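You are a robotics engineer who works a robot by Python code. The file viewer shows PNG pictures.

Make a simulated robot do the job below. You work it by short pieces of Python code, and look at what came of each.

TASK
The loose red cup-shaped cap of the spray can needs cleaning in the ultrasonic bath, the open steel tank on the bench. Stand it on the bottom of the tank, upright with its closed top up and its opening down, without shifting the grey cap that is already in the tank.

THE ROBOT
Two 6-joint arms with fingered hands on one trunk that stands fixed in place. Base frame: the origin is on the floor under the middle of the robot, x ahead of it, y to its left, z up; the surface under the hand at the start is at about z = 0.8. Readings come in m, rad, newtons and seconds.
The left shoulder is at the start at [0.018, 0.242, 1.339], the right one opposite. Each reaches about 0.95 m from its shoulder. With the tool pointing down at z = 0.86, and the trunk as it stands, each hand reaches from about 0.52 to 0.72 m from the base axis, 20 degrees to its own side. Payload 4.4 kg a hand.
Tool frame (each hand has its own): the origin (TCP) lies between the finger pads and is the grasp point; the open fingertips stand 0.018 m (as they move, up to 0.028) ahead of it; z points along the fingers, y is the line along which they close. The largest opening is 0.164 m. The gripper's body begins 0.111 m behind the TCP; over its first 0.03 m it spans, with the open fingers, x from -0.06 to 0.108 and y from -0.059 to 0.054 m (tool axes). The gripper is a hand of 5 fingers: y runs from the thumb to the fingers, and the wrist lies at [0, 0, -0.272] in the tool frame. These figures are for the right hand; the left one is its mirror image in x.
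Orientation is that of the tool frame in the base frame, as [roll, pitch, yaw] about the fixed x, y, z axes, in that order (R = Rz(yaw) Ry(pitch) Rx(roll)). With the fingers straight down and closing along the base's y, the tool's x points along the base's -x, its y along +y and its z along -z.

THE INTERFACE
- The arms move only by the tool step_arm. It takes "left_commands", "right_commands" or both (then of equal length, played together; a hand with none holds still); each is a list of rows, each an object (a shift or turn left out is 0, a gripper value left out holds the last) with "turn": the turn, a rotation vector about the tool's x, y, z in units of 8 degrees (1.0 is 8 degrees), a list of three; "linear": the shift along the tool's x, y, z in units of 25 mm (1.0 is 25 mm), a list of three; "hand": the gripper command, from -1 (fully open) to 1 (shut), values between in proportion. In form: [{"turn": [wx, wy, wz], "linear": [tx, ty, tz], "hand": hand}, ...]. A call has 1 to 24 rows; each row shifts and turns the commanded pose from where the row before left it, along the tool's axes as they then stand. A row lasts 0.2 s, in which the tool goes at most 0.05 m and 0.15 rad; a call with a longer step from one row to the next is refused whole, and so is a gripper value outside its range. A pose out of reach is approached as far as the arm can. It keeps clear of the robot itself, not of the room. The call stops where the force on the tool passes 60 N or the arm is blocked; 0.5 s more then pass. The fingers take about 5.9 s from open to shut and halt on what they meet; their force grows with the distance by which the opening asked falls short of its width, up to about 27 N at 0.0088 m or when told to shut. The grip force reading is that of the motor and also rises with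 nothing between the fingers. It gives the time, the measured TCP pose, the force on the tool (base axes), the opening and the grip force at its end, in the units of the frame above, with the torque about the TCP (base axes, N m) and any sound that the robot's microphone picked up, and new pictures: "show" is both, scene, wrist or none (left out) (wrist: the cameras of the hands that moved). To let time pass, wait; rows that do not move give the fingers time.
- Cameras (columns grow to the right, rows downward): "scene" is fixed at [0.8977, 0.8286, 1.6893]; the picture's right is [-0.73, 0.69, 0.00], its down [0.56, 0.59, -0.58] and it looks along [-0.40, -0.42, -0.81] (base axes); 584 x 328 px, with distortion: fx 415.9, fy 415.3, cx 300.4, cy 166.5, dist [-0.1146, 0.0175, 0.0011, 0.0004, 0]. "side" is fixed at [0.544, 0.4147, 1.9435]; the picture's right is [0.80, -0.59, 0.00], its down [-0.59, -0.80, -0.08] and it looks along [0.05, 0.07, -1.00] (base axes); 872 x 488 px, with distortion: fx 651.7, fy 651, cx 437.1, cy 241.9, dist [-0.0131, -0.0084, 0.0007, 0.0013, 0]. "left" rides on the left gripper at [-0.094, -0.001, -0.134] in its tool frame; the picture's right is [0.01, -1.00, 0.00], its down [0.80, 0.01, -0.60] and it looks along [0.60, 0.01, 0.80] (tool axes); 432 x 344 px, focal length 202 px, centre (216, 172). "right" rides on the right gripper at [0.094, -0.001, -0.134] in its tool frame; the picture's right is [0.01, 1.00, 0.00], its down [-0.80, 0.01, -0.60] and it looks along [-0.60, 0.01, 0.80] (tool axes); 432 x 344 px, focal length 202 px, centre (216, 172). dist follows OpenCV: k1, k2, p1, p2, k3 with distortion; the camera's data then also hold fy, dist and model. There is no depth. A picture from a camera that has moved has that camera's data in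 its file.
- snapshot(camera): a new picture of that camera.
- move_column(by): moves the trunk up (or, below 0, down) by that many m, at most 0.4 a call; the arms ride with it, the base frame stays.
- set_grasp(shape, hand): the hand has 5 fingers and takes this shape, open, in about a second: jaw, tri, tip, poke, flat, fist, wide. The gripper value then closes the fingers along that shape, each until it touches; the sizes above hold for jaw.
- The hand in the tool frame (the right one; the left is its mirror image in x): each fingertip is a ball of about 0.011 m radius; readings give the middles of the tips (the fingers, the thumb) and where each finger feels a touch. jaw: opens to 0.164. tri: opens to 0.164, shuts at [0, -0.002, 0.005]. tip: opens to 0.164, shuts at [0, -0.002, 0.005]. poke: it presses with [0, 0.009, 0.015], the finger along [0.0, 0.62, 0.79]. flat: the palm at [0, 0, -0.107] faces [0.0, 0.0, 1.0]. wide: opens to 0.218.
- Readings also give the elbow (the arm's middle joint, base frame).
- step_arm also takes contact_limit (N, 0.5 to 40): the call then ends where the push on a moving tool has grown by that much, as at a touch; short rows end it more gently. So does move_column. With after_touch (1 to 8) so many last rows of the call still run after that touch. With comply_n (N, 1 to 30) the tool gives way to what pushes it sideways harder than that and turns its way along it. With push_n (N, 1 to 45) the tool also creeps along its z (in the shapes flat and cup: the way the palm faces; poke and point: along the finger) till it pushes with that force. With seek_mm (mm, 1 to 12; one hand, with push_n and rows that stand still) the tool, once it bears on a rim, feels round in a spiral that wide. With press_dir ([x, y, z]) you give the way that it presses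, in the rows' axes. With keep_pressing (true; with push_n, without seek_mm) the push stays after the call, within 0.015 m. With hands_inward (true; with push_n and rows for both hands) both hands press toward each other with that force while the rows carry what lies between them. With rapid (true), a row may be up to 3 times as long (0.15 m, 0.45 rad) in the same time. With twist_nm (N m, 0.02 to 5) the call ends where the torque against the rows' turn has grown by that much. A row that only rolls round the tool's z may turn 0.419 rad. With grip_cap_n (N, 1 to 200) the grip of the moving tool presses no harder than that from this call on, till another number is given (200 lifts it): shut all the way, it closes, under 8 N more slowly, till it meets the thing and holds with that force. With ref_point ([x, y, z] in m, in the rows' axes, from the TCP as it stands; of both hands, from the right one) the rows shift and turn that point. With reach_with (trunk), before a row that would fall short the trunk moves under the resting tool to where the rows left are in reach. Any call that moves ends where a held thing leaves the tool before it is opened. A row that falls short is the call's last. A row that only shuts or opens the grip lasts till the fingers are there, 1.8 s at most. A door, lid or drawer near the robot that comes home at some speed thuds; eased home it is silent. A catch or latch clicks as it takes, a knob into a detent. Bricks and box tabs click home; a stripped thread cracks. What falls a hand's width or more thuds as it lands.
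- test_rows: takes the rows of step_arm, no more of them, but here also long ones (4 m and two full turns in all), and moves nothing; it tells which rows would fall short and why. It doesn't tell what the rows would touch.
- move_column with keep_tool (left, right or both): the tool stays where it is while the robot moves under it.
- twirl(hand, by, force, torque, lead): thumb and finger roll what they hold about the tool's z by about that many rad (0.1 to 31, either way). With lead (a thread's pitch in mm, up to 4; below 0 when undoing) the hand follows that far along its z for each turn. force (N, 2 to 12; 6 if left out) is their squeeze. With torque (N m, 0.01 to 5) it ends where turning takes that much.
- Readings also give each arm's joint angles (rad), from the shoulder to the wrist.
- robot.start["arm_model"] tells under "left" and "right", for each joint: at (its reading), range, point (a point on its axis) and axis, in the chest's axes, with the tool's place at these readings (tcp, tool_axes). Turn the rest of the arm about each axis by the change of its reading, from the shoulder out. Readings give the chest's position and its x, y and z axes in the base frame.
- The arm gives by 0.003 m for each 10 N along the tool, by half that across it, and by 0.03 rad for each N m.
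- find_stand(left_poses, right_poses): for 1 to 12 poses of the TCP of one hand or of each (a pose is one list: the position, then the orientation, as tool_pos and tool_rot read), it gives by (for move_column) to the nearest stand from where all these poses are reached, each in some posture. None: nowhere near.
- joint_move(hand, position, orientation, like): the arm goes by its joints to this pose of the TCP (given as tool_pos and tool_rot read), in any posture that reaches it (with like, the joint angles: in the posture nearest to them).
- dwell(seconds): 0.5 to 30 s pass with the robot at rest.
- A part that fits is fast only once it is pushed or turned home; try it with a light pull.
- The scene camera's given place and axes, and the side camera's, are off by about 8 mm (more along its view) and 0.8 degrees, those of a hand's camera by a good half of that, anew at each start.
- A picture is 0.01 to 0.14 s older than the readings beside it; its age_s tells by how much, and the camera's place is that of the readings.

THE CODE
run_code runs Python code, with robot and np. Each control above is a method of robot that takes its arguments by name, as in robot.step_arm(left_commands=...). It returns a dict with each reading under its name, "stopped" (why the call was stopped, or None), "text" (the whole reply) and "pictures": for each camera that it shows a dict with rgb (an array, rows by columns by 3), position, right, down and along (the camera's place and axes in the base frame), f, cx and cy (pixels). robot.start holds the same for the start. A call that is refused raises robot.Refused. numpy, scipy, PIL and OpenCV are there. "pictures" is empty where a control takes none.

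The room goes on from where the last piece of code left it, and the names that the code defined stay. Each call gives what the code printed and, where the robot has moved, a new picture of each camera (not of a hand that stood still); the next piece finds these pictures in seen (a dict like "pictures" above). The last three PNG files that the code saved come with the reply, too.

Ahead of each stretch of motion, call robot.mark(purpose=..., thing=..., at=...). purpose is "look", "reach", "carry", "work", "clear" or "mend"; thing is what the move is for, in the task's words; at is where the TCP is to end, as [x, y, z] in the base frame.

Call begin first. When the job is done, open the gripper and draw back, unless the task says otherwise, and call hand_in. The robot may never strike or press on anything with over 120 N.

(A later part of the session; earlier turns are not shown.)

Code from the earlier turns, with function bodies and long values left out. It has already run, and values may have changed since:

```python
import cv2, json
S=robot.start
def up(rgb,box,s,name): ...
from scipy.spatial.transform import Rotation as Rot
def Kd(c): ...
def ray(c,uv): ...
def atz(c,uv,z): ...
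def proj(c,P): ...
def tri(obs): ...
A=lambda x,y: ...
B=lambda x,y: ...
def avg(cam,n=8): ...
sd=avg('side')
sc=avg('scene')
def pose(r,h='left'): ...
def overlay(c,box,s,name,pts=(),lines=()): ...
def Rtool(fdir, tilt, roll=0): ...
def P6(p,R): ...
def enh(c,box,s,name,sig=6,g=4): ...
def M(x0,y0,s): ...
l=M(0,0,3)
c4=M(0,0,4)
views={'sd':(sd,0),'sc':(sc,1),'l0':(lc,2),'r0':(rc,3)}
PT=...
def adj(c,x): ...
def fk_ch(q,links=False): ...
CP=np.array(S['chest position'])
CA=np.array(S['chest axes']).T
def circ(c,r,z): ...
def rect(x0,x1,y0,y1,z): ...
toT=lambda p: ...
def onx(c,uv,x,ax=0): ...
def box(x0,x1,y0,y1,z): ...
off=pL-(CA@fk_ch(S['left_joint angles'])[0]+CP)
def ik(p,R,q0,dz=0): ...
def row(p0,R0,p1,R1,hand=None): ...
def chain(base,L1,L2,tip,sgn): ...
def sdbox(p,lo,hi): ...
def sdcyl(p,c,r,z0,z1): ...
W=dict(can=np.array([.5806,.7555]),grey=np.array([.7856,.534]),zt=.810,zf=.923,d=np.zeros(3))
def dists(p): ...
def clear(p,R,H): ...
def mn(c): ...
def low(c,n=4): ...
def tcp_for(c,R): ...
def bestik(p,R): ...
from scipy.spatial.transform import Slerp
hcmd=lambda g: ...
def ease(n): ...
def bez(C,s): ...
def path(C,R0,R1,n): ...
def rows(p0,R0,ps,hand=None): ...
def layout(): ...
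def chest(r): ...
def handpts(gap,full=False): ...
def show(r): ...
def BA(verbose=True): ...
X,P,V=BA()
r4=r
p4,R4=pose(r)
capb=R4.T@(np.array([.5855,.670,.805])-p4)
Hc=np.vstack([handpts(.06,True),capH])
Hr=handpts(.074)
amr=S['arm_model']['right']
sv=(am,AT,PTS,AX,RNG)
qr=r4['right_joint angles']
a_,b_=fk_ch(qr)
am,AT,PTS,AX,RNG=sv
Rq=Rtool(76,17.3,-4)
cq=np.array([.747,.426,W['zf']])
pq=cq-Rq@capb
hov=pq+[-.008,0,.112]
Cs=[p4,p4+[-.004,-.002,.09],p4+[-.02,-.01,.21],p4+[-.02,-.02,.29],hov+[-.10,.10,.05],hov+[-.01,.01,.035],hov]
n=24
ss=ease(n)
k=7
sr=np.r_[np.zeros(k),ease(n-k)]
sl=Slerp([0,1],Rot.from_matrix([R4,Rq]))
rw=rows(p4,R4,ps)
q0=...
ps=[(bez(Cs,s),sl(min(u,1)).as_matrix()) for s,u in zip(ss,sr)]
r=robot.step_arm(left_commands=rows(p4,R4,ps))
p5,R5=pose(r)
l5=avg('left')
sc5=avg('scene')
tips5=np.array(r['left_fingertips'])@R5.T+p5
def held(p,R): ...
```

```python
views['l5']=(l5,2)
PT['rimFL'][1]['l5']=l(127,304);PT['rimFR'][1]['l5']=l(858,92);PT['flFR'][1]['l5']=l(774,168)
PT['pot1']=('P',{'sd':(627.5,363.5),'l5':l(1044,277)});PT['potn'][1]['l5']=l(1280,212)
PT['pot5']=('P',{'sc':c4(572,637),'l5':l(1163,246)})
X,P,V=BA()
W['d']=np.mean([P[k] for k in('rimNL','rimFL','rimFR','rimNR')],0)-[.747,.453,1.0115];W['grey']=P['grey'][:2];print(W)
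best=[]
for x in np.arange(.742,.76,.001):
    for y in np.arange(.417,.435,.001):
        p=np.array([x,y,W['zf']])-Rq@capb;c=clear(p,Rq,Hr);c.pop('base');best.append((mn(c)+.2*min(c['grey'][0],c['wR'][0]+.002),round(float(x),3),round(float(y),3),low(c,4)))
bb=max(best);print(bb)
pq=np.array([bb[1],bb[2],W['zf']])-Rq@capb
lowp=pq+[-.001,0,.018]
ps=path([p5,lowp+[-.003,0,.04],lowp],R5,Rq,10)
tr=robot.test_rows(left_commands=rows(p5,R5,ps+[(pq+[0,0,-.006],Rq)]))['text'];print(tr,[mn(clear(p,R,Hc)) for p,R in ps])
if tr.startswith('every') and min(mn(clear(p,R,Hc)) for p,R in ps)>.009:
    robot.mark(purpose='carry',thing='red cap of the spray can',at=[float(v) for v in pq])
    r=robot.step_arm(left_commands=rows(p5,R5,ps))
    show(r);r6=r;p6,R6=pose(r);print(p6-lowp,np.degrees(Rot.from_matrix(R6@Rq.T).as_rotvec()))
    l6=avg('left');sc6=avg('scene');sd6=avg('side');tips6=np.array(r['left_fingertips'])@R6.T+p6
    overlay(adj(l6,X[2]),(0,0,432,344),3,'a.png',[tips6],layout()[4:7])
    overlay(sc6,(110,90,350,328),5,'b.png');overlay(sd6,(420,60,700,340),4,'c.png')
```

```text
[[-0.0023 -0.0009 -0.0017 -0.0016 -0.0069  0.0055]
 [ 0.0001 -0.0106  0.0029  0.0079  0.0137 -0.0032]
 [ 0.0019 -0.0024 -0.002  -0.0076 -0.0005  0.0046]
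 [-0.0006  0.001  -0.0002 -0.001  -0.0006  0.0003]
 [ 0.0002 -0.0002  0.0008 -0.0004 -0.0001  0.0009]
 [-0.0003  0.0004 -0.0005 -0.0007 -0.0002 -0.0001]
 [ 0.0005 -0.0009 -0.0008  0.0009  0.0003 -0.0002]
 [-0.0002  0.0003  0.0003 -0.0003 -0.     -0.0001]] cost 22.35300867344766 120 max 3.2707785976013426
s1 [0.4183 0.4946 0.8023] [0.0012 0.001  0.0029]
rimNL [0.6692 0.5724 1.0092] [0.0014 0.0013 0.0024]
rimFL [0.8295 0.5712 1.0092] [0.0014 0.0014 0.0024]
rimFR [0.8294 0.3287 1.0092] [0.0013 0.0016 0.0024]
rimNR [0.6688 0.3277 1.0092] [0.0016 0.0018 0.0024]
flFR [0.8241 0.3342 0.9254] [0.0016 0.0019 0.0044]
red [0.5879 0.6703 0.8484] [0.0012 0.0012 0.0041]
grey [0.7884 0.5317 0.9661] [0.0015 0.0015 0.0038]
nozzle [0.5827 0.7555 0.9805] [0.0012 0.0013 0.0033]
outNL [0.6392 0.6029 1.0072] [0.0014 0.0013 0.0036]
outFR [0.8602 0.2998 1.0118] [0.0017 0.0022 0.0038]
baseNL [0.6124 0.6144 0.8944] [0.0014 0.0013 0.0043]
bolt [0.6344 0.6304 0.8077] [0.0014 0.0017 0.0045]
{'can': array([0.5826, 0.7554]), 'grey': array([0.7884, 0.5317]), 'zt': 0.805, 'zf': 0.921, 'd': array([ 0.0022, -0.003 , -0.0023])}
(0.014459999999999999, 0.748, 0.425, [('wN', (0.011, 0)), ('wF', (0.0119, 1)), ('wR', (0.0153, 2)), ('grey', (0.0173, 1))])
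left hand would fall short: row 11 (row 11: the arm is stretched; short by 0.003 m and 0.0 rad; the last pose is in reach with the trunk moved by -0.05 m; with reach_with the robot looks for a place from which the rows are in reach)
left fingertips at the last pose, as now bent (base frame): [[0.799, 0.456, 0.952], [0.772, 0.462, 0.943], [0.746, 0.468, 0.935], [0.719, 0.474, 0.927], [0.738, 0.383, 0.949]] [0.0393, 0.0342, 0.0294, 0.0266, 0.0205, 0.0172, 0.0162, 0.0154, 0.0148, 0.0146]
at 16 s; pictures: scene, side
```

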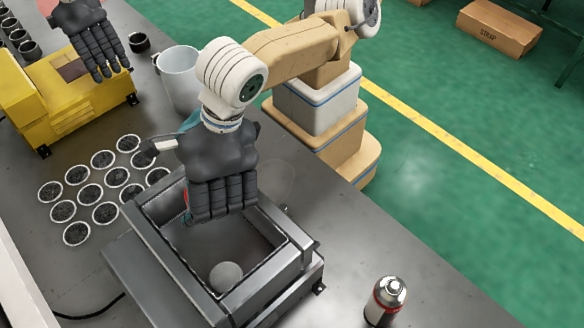

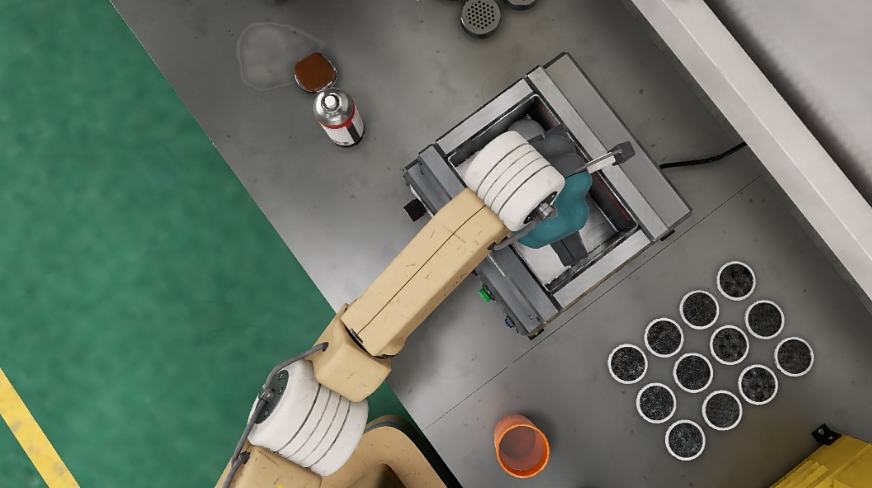

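```python
robot.mark(purpose='carry',thing='red cap of the spray can',at=[float(v) for v in pq])
r=robot.move_column(by=-0.04,keep_tool='right');print(r['stopped']);print(r['text'])
r5b=r;p5b,R5b=pose(r)
Rq=Rtool(76,16.6,-4.8)
best=[]
for x in np.arange(.742,.76,.001):
    for y in np.arange(.417,.435,.001):
        p=np.array([x,y,W['zf']])-Rq@capb;c=clear(p,Rq,Hr);c.pop('base');best.append((mn(c)+.2*min(c['grey'][0],c['wR'][0]+.002),round(float(x),3),round(float(y),3),low(c,4)))
bb=max(best);print(bb)
pq=np.array([bb[1],bb[2],W['zf']])-Rq@capb
lowp=pq+[-.001,0,.02]
ps=path([p5b,lowp+[-.003,0,.025],lowp],R5b,Rq,8)
tr=robot.test_rows(left_commands=rows(p5b,R5b,ps+[(pq+[0,0,-.012],Rq)]))['text'];print(tr,[mn(clear(p,R,Hc)) for p,R in ps])
if r['stopped'] is None and tr.startswith('every') and min(mn(clear(p,R,Hc)) for p,R in ps)>.009:
    r=robot.step_arm(left_commands=rows(p5b,R5b,ps))
    show(r);r6=r;p6,R6=pose(r);print(p6-lowp,np.degrees(Rot.from_matrix(R6@Rq.T).as_rotvec()))
    l6=avg('left');sc6=avg('scene');sd6=avg('side');tips6=np.array(r['left_fingertips'])@R6.T+p6
    overlay(adj(l6,X[2]),(0,0,432,344),3,'a.png',[tips6],layout()[4:7])
    overlay(sc6,(110,90,350,328),5,'b.png');overlay(sd6,(420,60,700,340),4,'c.png')
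```

```text
None
t: 17.4
left_tool_pos: [0.7399, 0.4256, 1.0297]
left_tool_rot: [-3.07, 0.305, 2.92]
left_wrist_force: [-0.1, -0.5, -0.4]
left_torque: [-0.01, 0.0, 0.0]
left_finger_gap: 0.0591
left_grasp_force: 9.0
left_shape: jaw
left_fingertips: [[-0.0428, 0.0397, 0.0063], [-0.0143, 0.0397, 0.0076], [0.0146, 0.0406, 0.007], [0.0426, 0.0392, 0.0063], [0.0006, -0.0438, 0.002]]
left_touch: [-, [-0.0102, 0.0313, 0.0058], [0.0122, 0.0313, 0.008], -, [-0.0005, -0.0335, 0.003]]
left_joint angles: [1.051, 0.656, 0.0, 0.798, -2.47, 1.651, -1.922]
left_elbow: [0.3456, 0.3976, 1.2078]
right_tool_pos: [0.6612, -0.2408, 0.9598]
right_tool_rot: [-3.138, -0.004, 3.141]
right_wrist_force: [0.2, 0.4, -0.5]
right_torque: [-0.01, -0.03, -0.02]
right_finger_gap: 0.1639
right_grasp_force: 0.1
right_shape: jaw
right_fingertips: [[0.0426, 0.0929, 0.0076], [0.0136, 0.093, 0.0071], [-0.013, 0.0929, 0.0071], [-0.0435, 0.0928, 0.0071], [0.0005, -0.0951, 0.004]]
right_joint angles: [0.955, 0.271, 0.0, 1.084, 0.309, -1.995, -1.41]
right_elbow: [0.3458, -0.2868, 1.1307]
trunk travel left (down, up): [-0.551, 0.191]
chest position: [0.015, 0.0027, 1.2976]
chest axes: [[0.9998, 0.0, -0.0188], [0.0, 1.0, -0.0015], [0.0188, 0.0015, 0.9998]]
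(0.01504, 0.747, 0.424, [('wN', (0.0115, 0)), ('wF', (0.0123, 1)), ('wR', (0.0158, 2)), ('grey', (0.0177, 1))])
every row is in reach
left fingertips at the last pose, as now bent (base frame): [[0.798, 0.454, 0.947], [0.771, 0.46, 0.938], [0.745, 0.466, 0.93], [0.718, 0.472, 0.922], [0.737, 0.382, 0.945]] [0.0234, 0.0221, 0.0194, 0.0181, 0.0171, 0.0161, 0.0154, 0.015]
None
t: 19.4
left_tool_pos: [0.7465, 0.4259, 0.9749]
left_tool_rot: [-3.052, 0.292, 2.921]
left_wrist_force: [0.0, 0.7, -1.1]
left_torque: [0.04, 0.01, 0.0]
left_finger_gap: 0.0591
left_grasp_force: 9.0
left_shape: jaw
left_fingertips: [[-0.0428, 0.0397, 0.0063], [-0.0143, 0.0397, 0.0076], [0.0146, 0.0406, 0.007], [0.0426, 0.0392, 0.0063], [0.0006, -0.0438, 0.002]]
left_touch: [-, [-0.0101, 0.0302, 0.0062], [0.0117, 0.031, 0.0078], -, [-0.0008, -0.0338, 0.0029]]
left_joint angles: [1.063, 0.614, 0.0, 0.618, -2.491, 1.524, -1.998]
left_elbow: [0.3498, 0.3834, 1.2095]
left joints allow a turn about the tool's z of: [0.873, -4.887]
trunk travel left (down, up): [-0.551, 0.191]
chest position: [0.0151, 0.0016, 1.2969]
chest axes: [[0.9998, 0.0, -0.0185], [0.0, 1.0, -0.0015], [0.0185, 0.0015, 0.9998]]
[ 0.0002  0.0007 -0.0008] [-0.1589 -0.1594 -0.1039]
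at 19 s; pictures: scene, left, side, a.png, b.png, c.png
```

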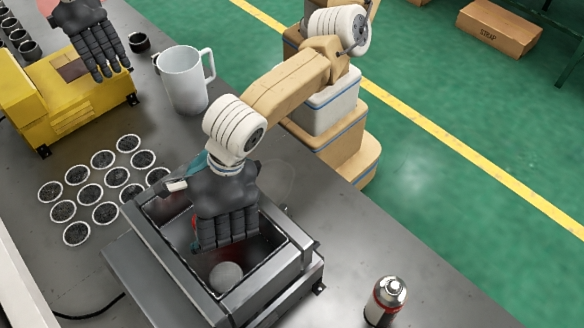

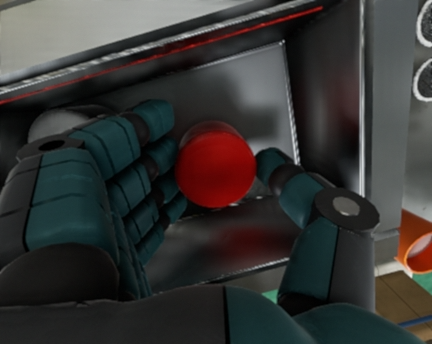

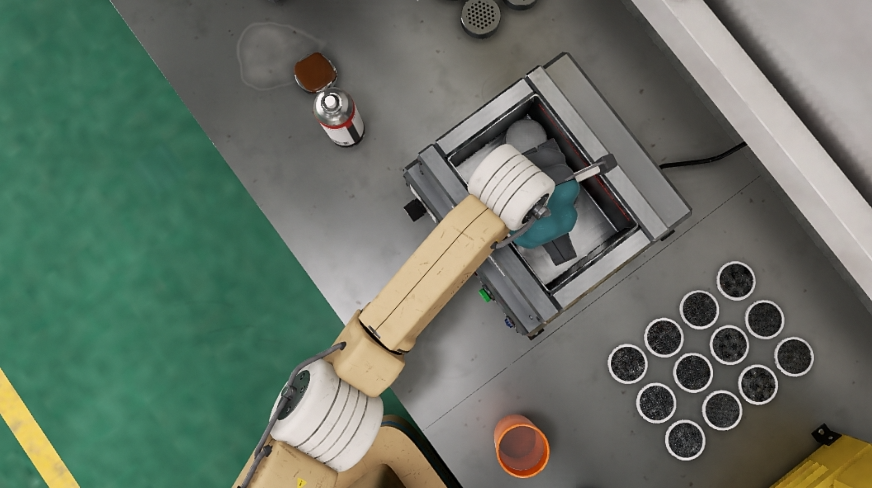

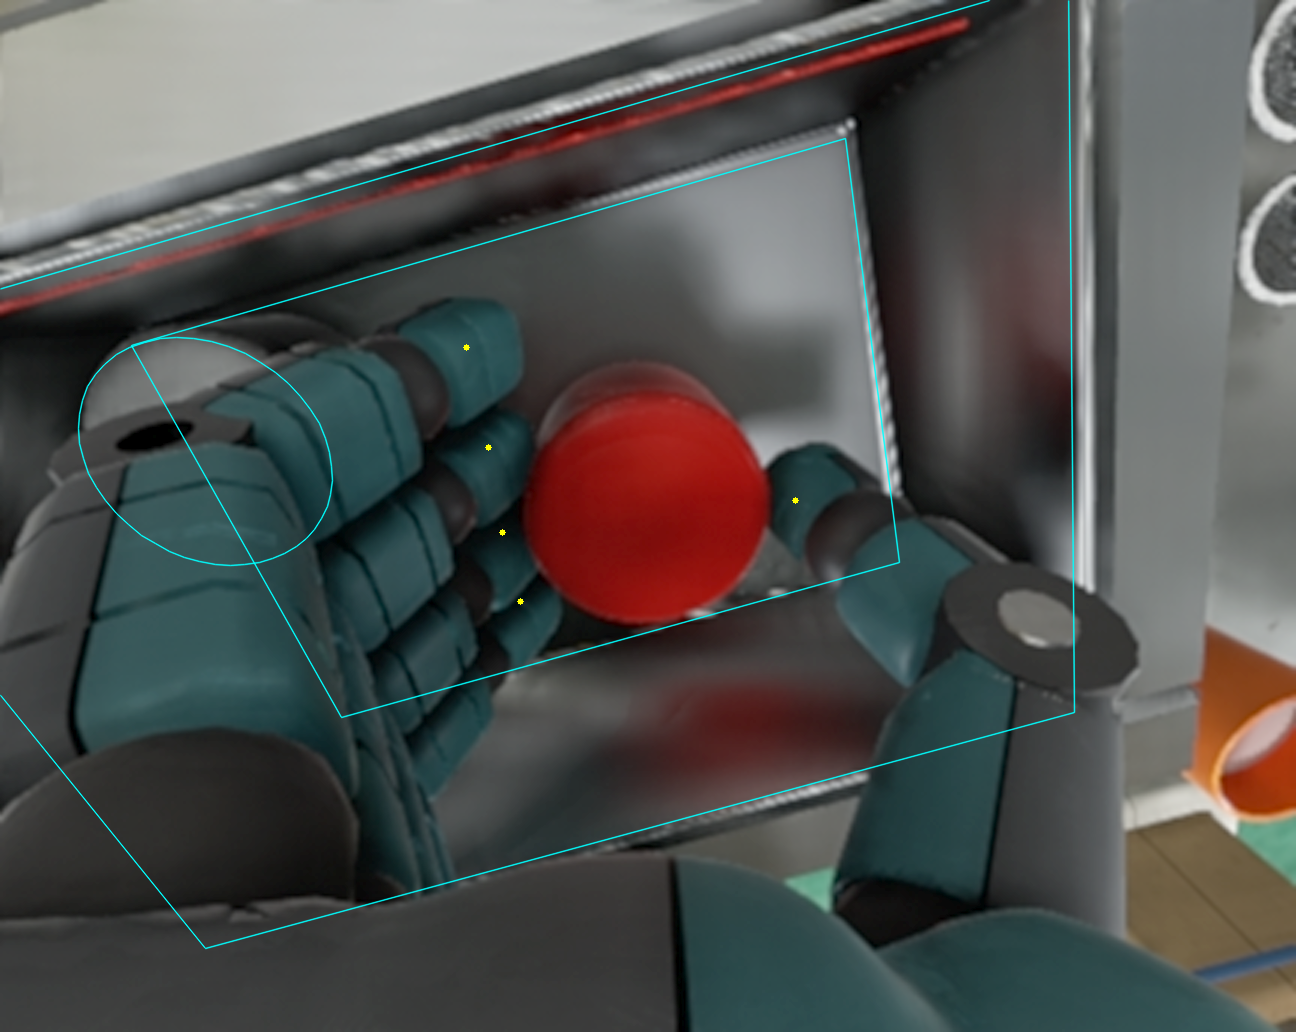

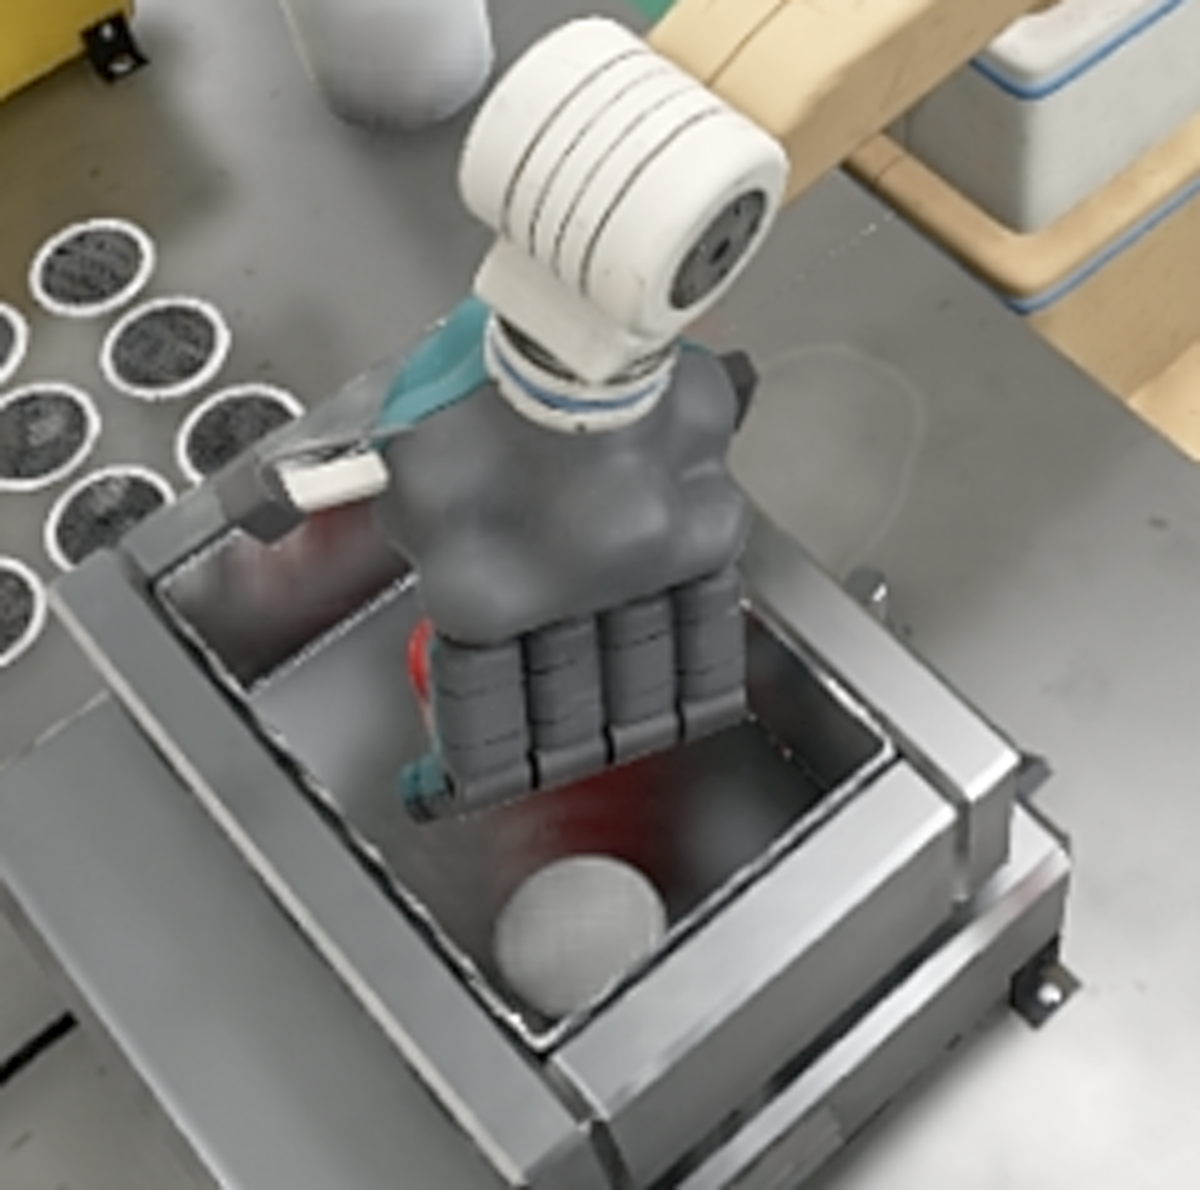

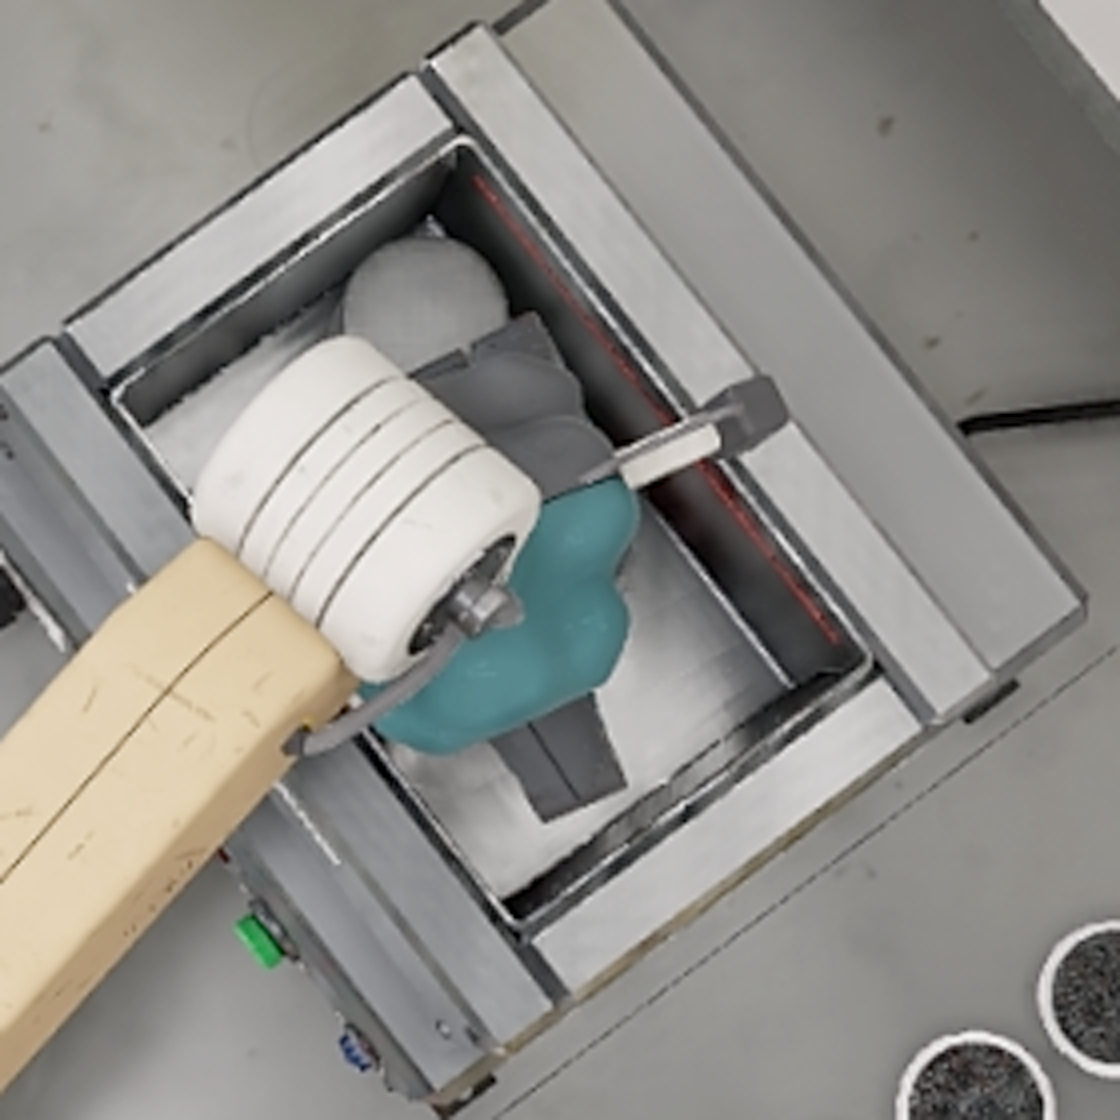

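```python
dz=np.cumsum([.003]*3+[.0015]*14)
ps=[(p6+[.001*min(1,d/.009),-.002*min(1,d/.009),-d],R6) for d in dz]
r=robot.step_arm(left_commands=rows(p6,R6,ps),contact_limit=2.5)
show(r);r7=r;p7,R7=pose(r);print(p7+R7@capb)
l7=avg('left');sc7=avg('scene')
overlay(l7,(0,0,432,344),3,'a.png');overlay(sc7,(110,90,350,328),5,'b.png')
```

```text
stopped in row 15 (left hand): the force on the tool changed by as much as was asked; the commanded pose now lies on the row's line, as far along as the tool got
t: 22.9
left_tool_pos: [0.7479, 0.4233, 0.9535]
left_tool_rot: [-3.054, 0.29, 2.921]
left_wrist_force: [0.2, 0.6, 0.9]
left_torque: [-0.01, 0.02, -0.01]
left_finger_gap: 0.0587
left_grasp_force: 8.9
left_shape: jaw
left_fingertips: [[-0.0428, 0.0397, 0.0063], [-0.0143, 0.0397, 0.0076], [0.0146, 0.0406, 0.007], [0.0426, 0.0392, 0.0063], [0.0006, -0.0438, 0.002]]
left_touch: [-, [-0.0101, 0.0307, 0.0057], [0.0112, 0.0313, 0.0076], -, [-0.0008, -0.033, 0.0032]]
left_joint angles: [1.056, 0.599, 0.0, 0.576, -2.498, 1.477, -2.016]
left_elbow: [0.352, 0.3804, 1.2043]
left joints allow a turn about the tool's z of: [0.873, -5.061]
trunk travel left (down, up): [-0.551, 0.191]
chest position: [0.0151, 0.0013, 1.2969]
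chest axes: [[0.9998, 0.0, -0.0185], [0.0, 1.0, -0.0013], [0.0185, 0.0013, 0.9998]]
stopped in row 15 (left hand): the force on the tool changed by as much as was asked; the commanded pose now lies on the row's line, as far along as the tool got
[0.7476 0.4221 0.9188]
at 23 s; pictures: scene, left, side, a.png, b.png
```

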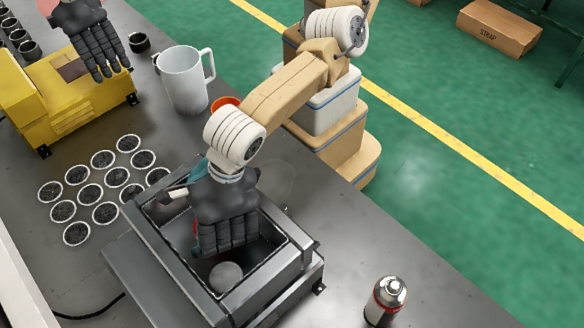

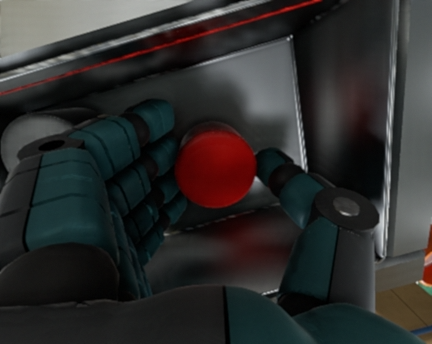

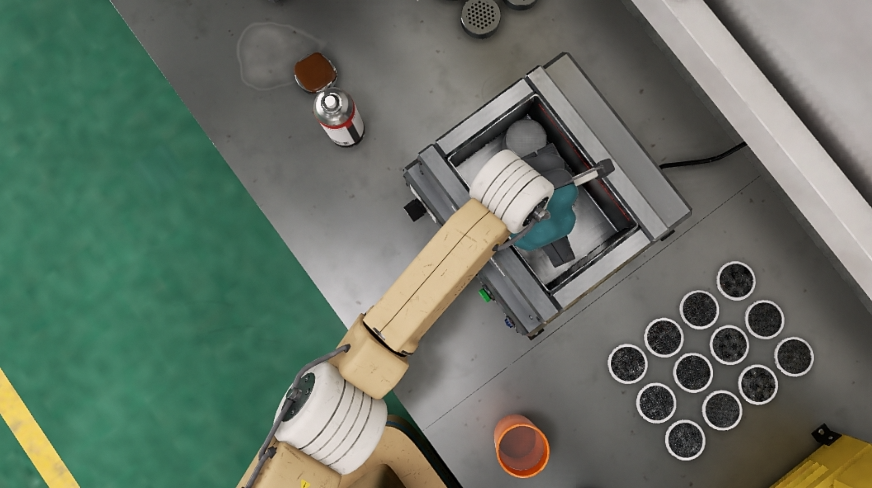

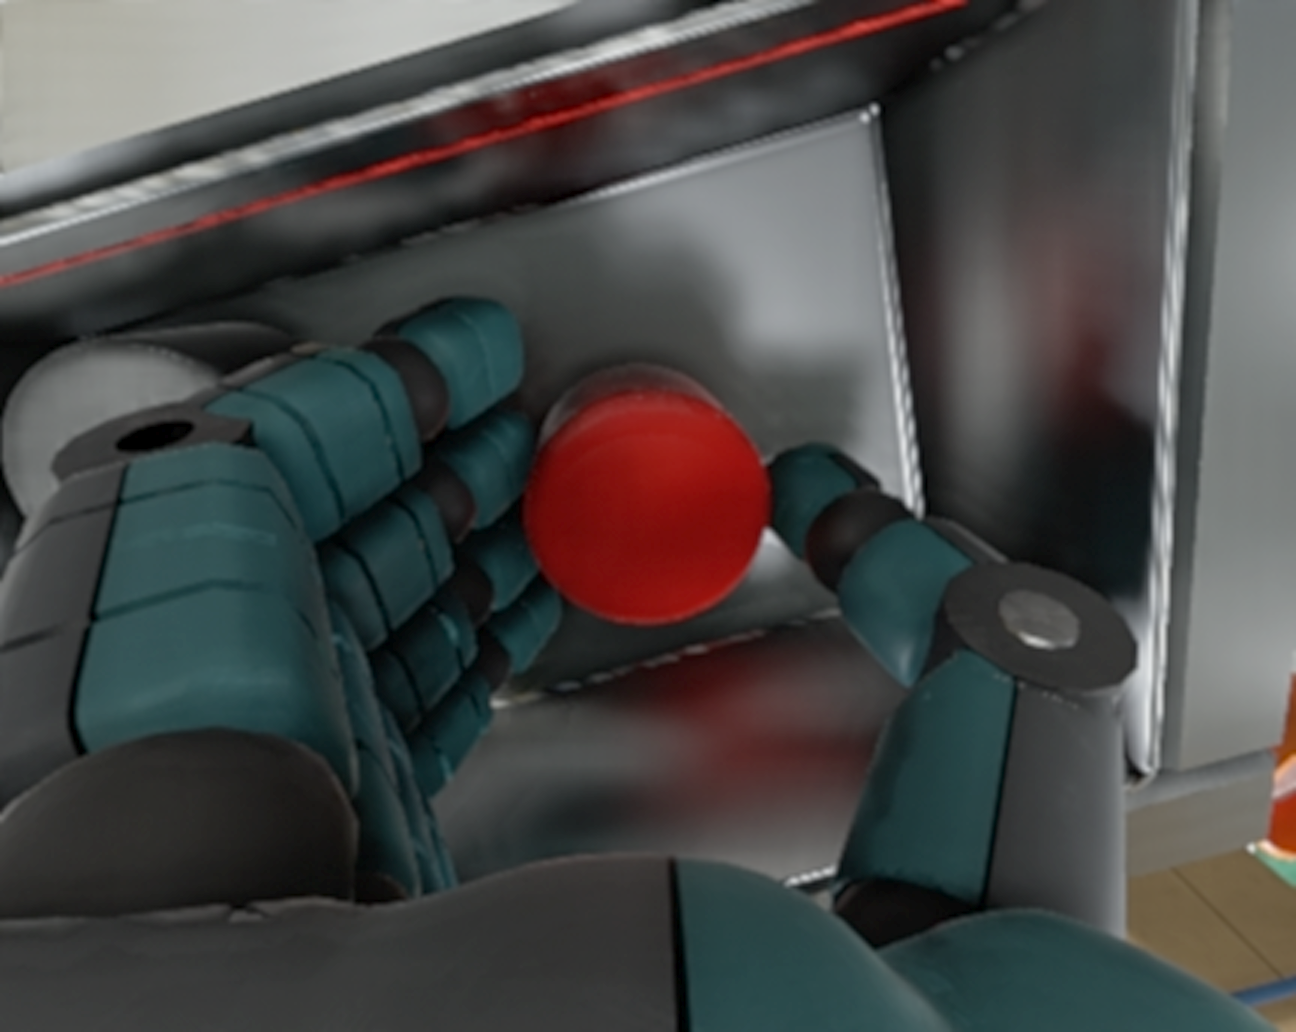

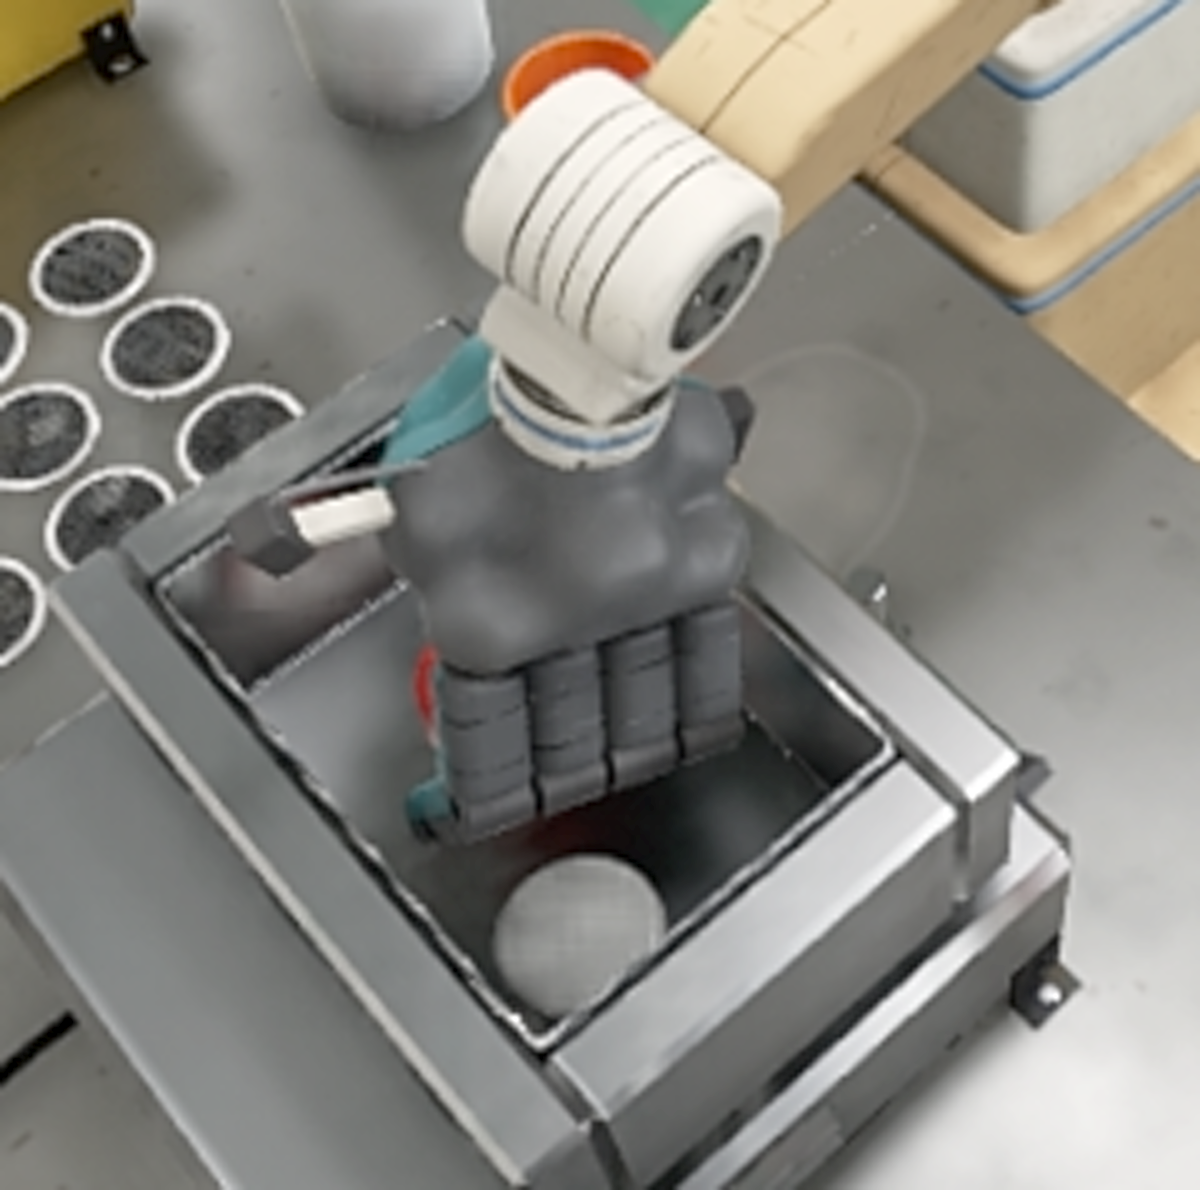

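```python
end=p7+[-.13,0,.19]
robot.mark(purpose='clear',thing='red cap of the spray can',at=[float(v) for v in end])
print(low(clear(p7,R7,handpts(.076)),5))
r=robot.step_arm(left_commands=[{'hand':hcmd(.074)}]);show(r)
p8,R8=pose(r)
ps=path([p8,p8+[0,0,.08],p8+[0,0,.15],p8+[-.02,0,.19],end],R8,R8,20)
rw=rows(p8,R8,ps);g=.074;cl=[]
for (p,R),w in zip(ps,rw):
    if p[2]>1.085: w['hand']=-1.;g+=.0056
    H=handpts(g);wp=H[:,:3]@R.T+p
    cl.append((mn({k:v for k,v in clear(p,R,H).items() if k!='base'}),round(float((sdcyl(wp,p7+R7@capb,.0315,.919,.966)-H[:,3]).min()),4)))
print(cl)
if r['left_finger_gap']>.07 and r['left_grasp_force']<1.5 and min(c[0] for c in cl)>.008 and min(c[1] for c in cl)>.002:
    r=robot.step_arm(left_commands=rw+[{'hand':-1.}]);show(r)
    sd9=avg('side');sc9=avg('scene')
    overlay(sc9,(110,90,350,328),5,'b.png');overlay(sd9,(420,60,700,340),4,'c.png')
```

```text
[('wN', (0.0111, 0)), ('wF', (0.0114, 1)), ('wR', (0.0131, 2)), ('base', (0.0167, 1)), ('grey', (0.0174, 0))]
None
t: 24.1
left_tool_pos: [0.7482, 0.4235, 0.9535]
left_tool_rot: [-3.054, 0.292, 2.921]
left_wrist_force: [0.2, 0.1, 0.2]
left_mean force: [-0.07, -0.05, 0.36]
left_torque: [0.02, 0.0, -0.01]
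left_finger_gap: 0.0732
left_grasp_force: 0.1
left_shape: jaw
left_fingertips: [[-0.0422, 0.048, 0.0069], [-0.0143, 0.048, 0.0065], [0.014, 0.0489, 0.0071], [0.0428, 0.0479, 0.0066], [-0.0005, -0.0511, 0.0046]]
left_joint angles: [1.054, 0.599, 0.0, 0.578, -2.498, 1.475, -2.016]
left_elbow: [0.3498, 0.3807, 1.2038]
left joints allow a turn about the tool's z of: [0.873, -5.061]
trunk travel left (down, up): [-0.551, 0.191]
chest position: [0.0152, 0.0014, 1.2969]
chest axes: [[0.9998, 0.0, -0.0186], [0.0, 1.0, -0.0013], [0.0186, 0.0013, 0.9998]]
[(0.0114, 0.0041), (0.0114, 0.0041), (0.0114, 0.007), (0.0115, 0.0095), (0.0119, 0.0215), (0.0188, 0.0371), (0.0325, 0.0518), (0.0392, 0.0669), (0.0465, 0.0816), (0.055, 0.096), (0.0633, 0.1095), (0.0711, 0.1221), (0.0783, 0.134), (0.0852, 0.1446), (0.0911, 0.1542), (0.0948, 0.1626), (0.0976, 0.1684), (0.1006, 0.1731), (0.1032, 0.1756), (0.1045, 0.1771)]
None
t: 28.6
left_tool_pos: [0.6151, 0.4223, 1.1445]
left_tool_rot: [-3.054, 0.295, 2.92]
left_wrist_force: [-0.5, 0.3, 0.4]
left_torque: [0.0, -0.01, 0.01]
left_finger_gap: 0.1634
left_grasp_force: 0.0
left_shape: jaw
left_fingertips: [[-0.0431, 0.0943, 0.0058], [-0.0136, 0.094, 0.0062], [0.0142, 0.0936, 0.0056], [0.0437, 0.0937, 0.0066], [0.0, -0.0967, 0.0029]]
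left_joint angles: [0.864, 0.904, 0.0, 1.443, -2.096, 2.005, -1.566]
left_elbow: [0.2785, 0.4815, 1.2036]
left joints allow a turn about the tool's z of: [1.396, -4.538]
trunk travel left (down, up): [-0.551, 0.191]
chest position: [0.0132, 0.0022, 1.2973]
chest axes: [[0.9998, 0.0, -0.0178], [0.0, 1.0, -0.0018], [0.0178, 0.0018, 0.9998]]
at 29 s; pictures: scene, left, side, b.png, c.png
```

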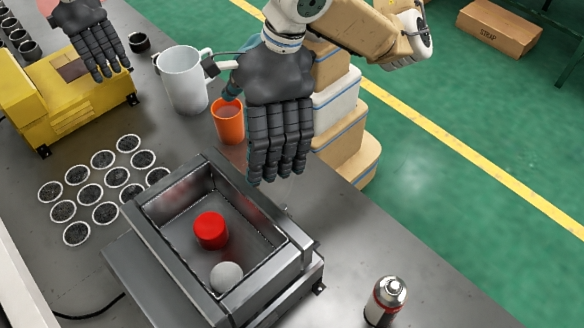

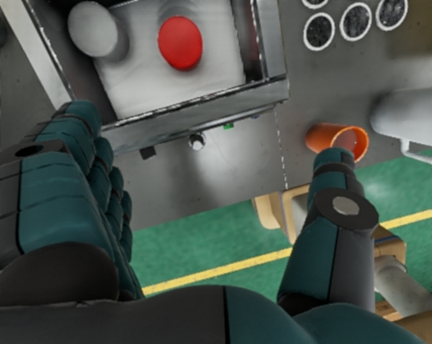

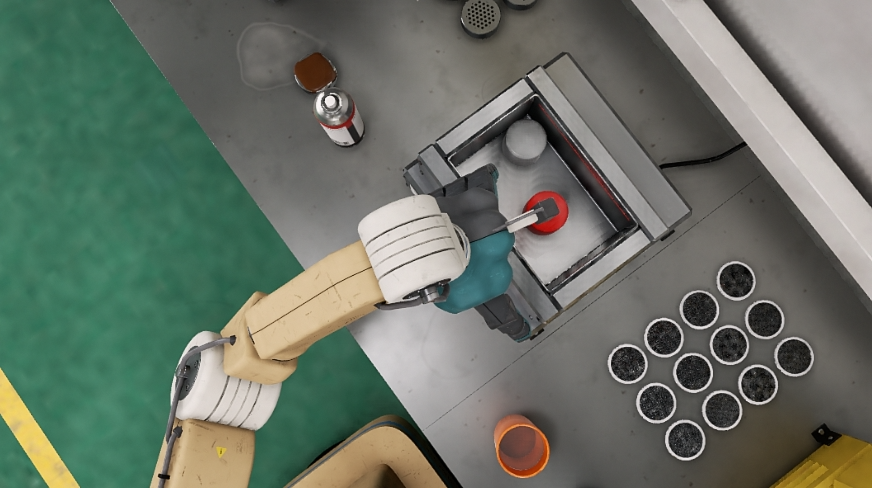

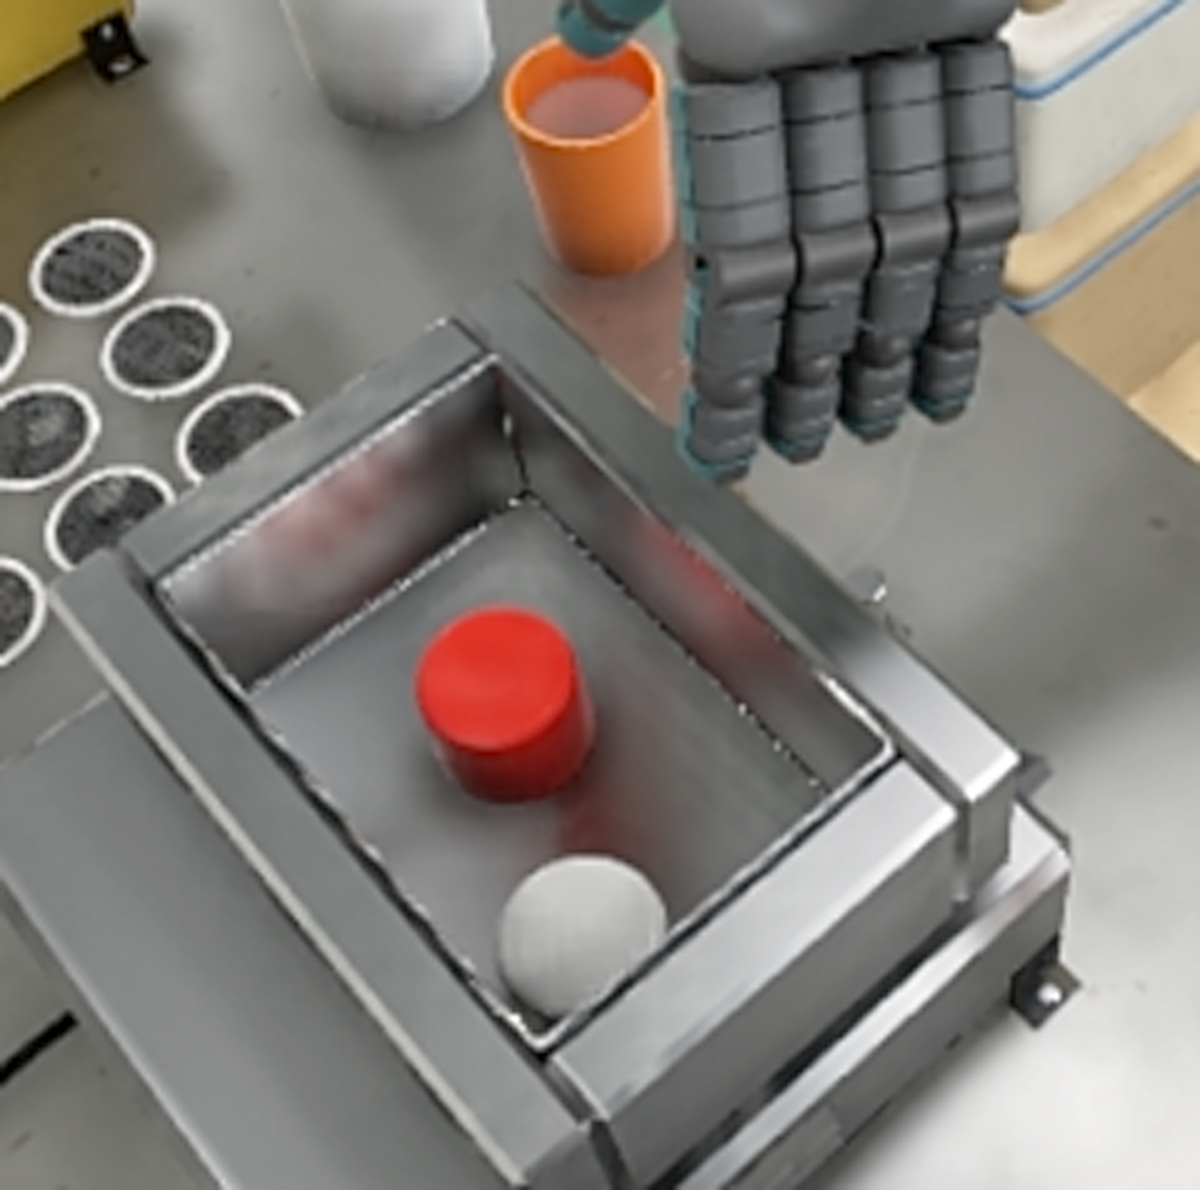

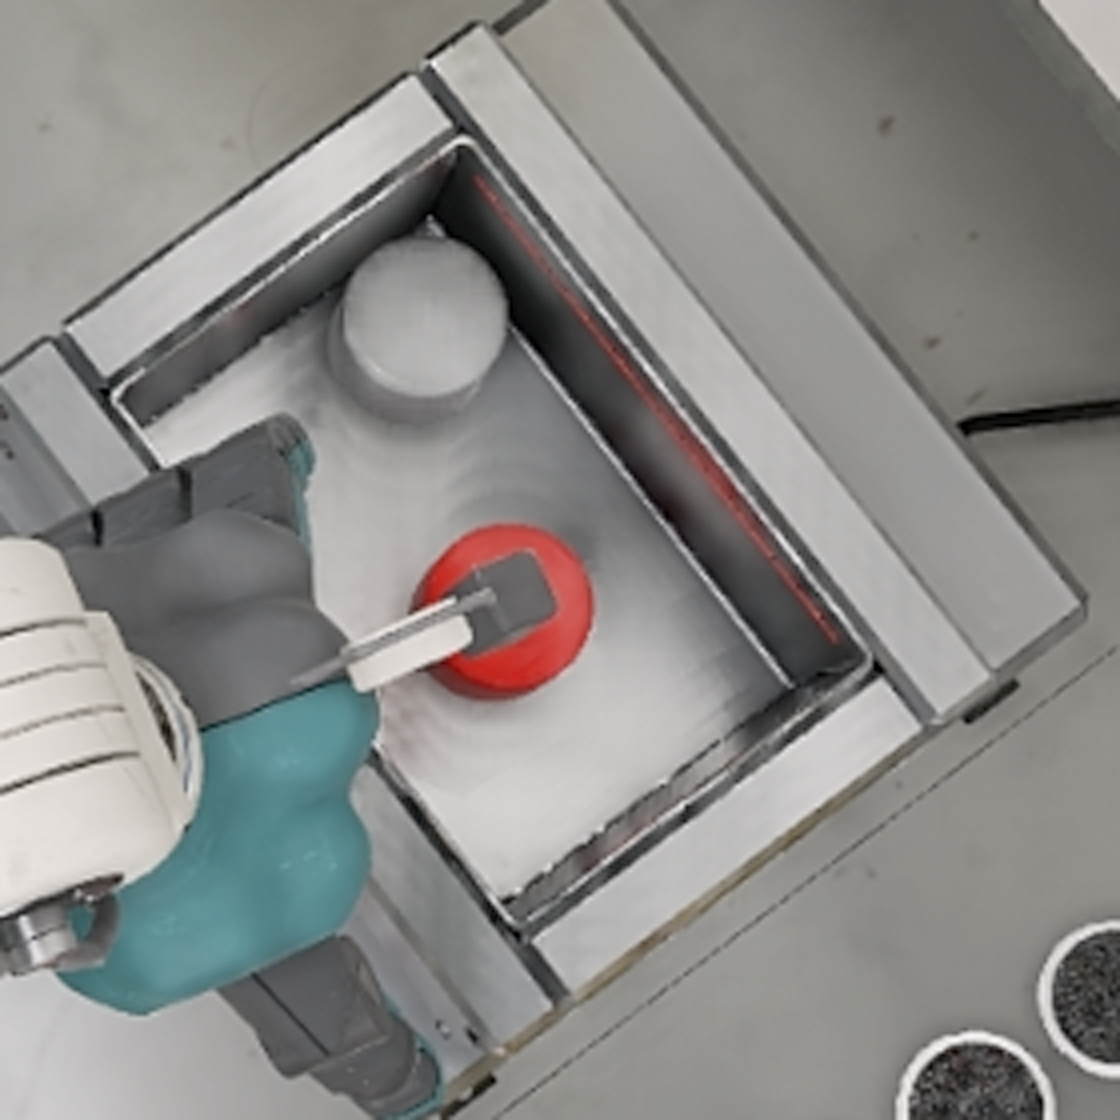

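```python
def shift(a,b,box):
    x0,y0,x1,y1=box;g=lambda c:cv2.cvtColor(c['rgb'],cv2.COLOR_RGB2GRAY)[y0:y1,x0:x1].astype(np.float32)
    return cv2.findTransformECC(g(a),g(b),np.eye(2,3,dtype=np.float32),cv2.MOTION_TRANSLATION)[1][:,2]
print('grey px',shift(sd,sd9,(498,114,552,170)),shift(sc,sc9,(205,257,248,298)),'can px',shift(sd,sd9,(310,85,362,140)))
print('red top',tri([(V['sd'],M(420,60,4)(513,607)),(V['sc'],M(110,90,5)(498,679))]),'grey top',P['grey'])
```

```text
grey px [ 0.1115 -0.103 ] [-0.1137  0.1428] can px [-0.0486 -0.0168]
red top (array([0.7476, 0.4233, 0.9613]), [0.0006162051790383565, 0.0006162051790384593]) grey top [0.7884 0.5317 0.9661]
at 29 s; pictures: none, as the robot has not moved
```

Request:
hand_in()

```text
Handed in.
```

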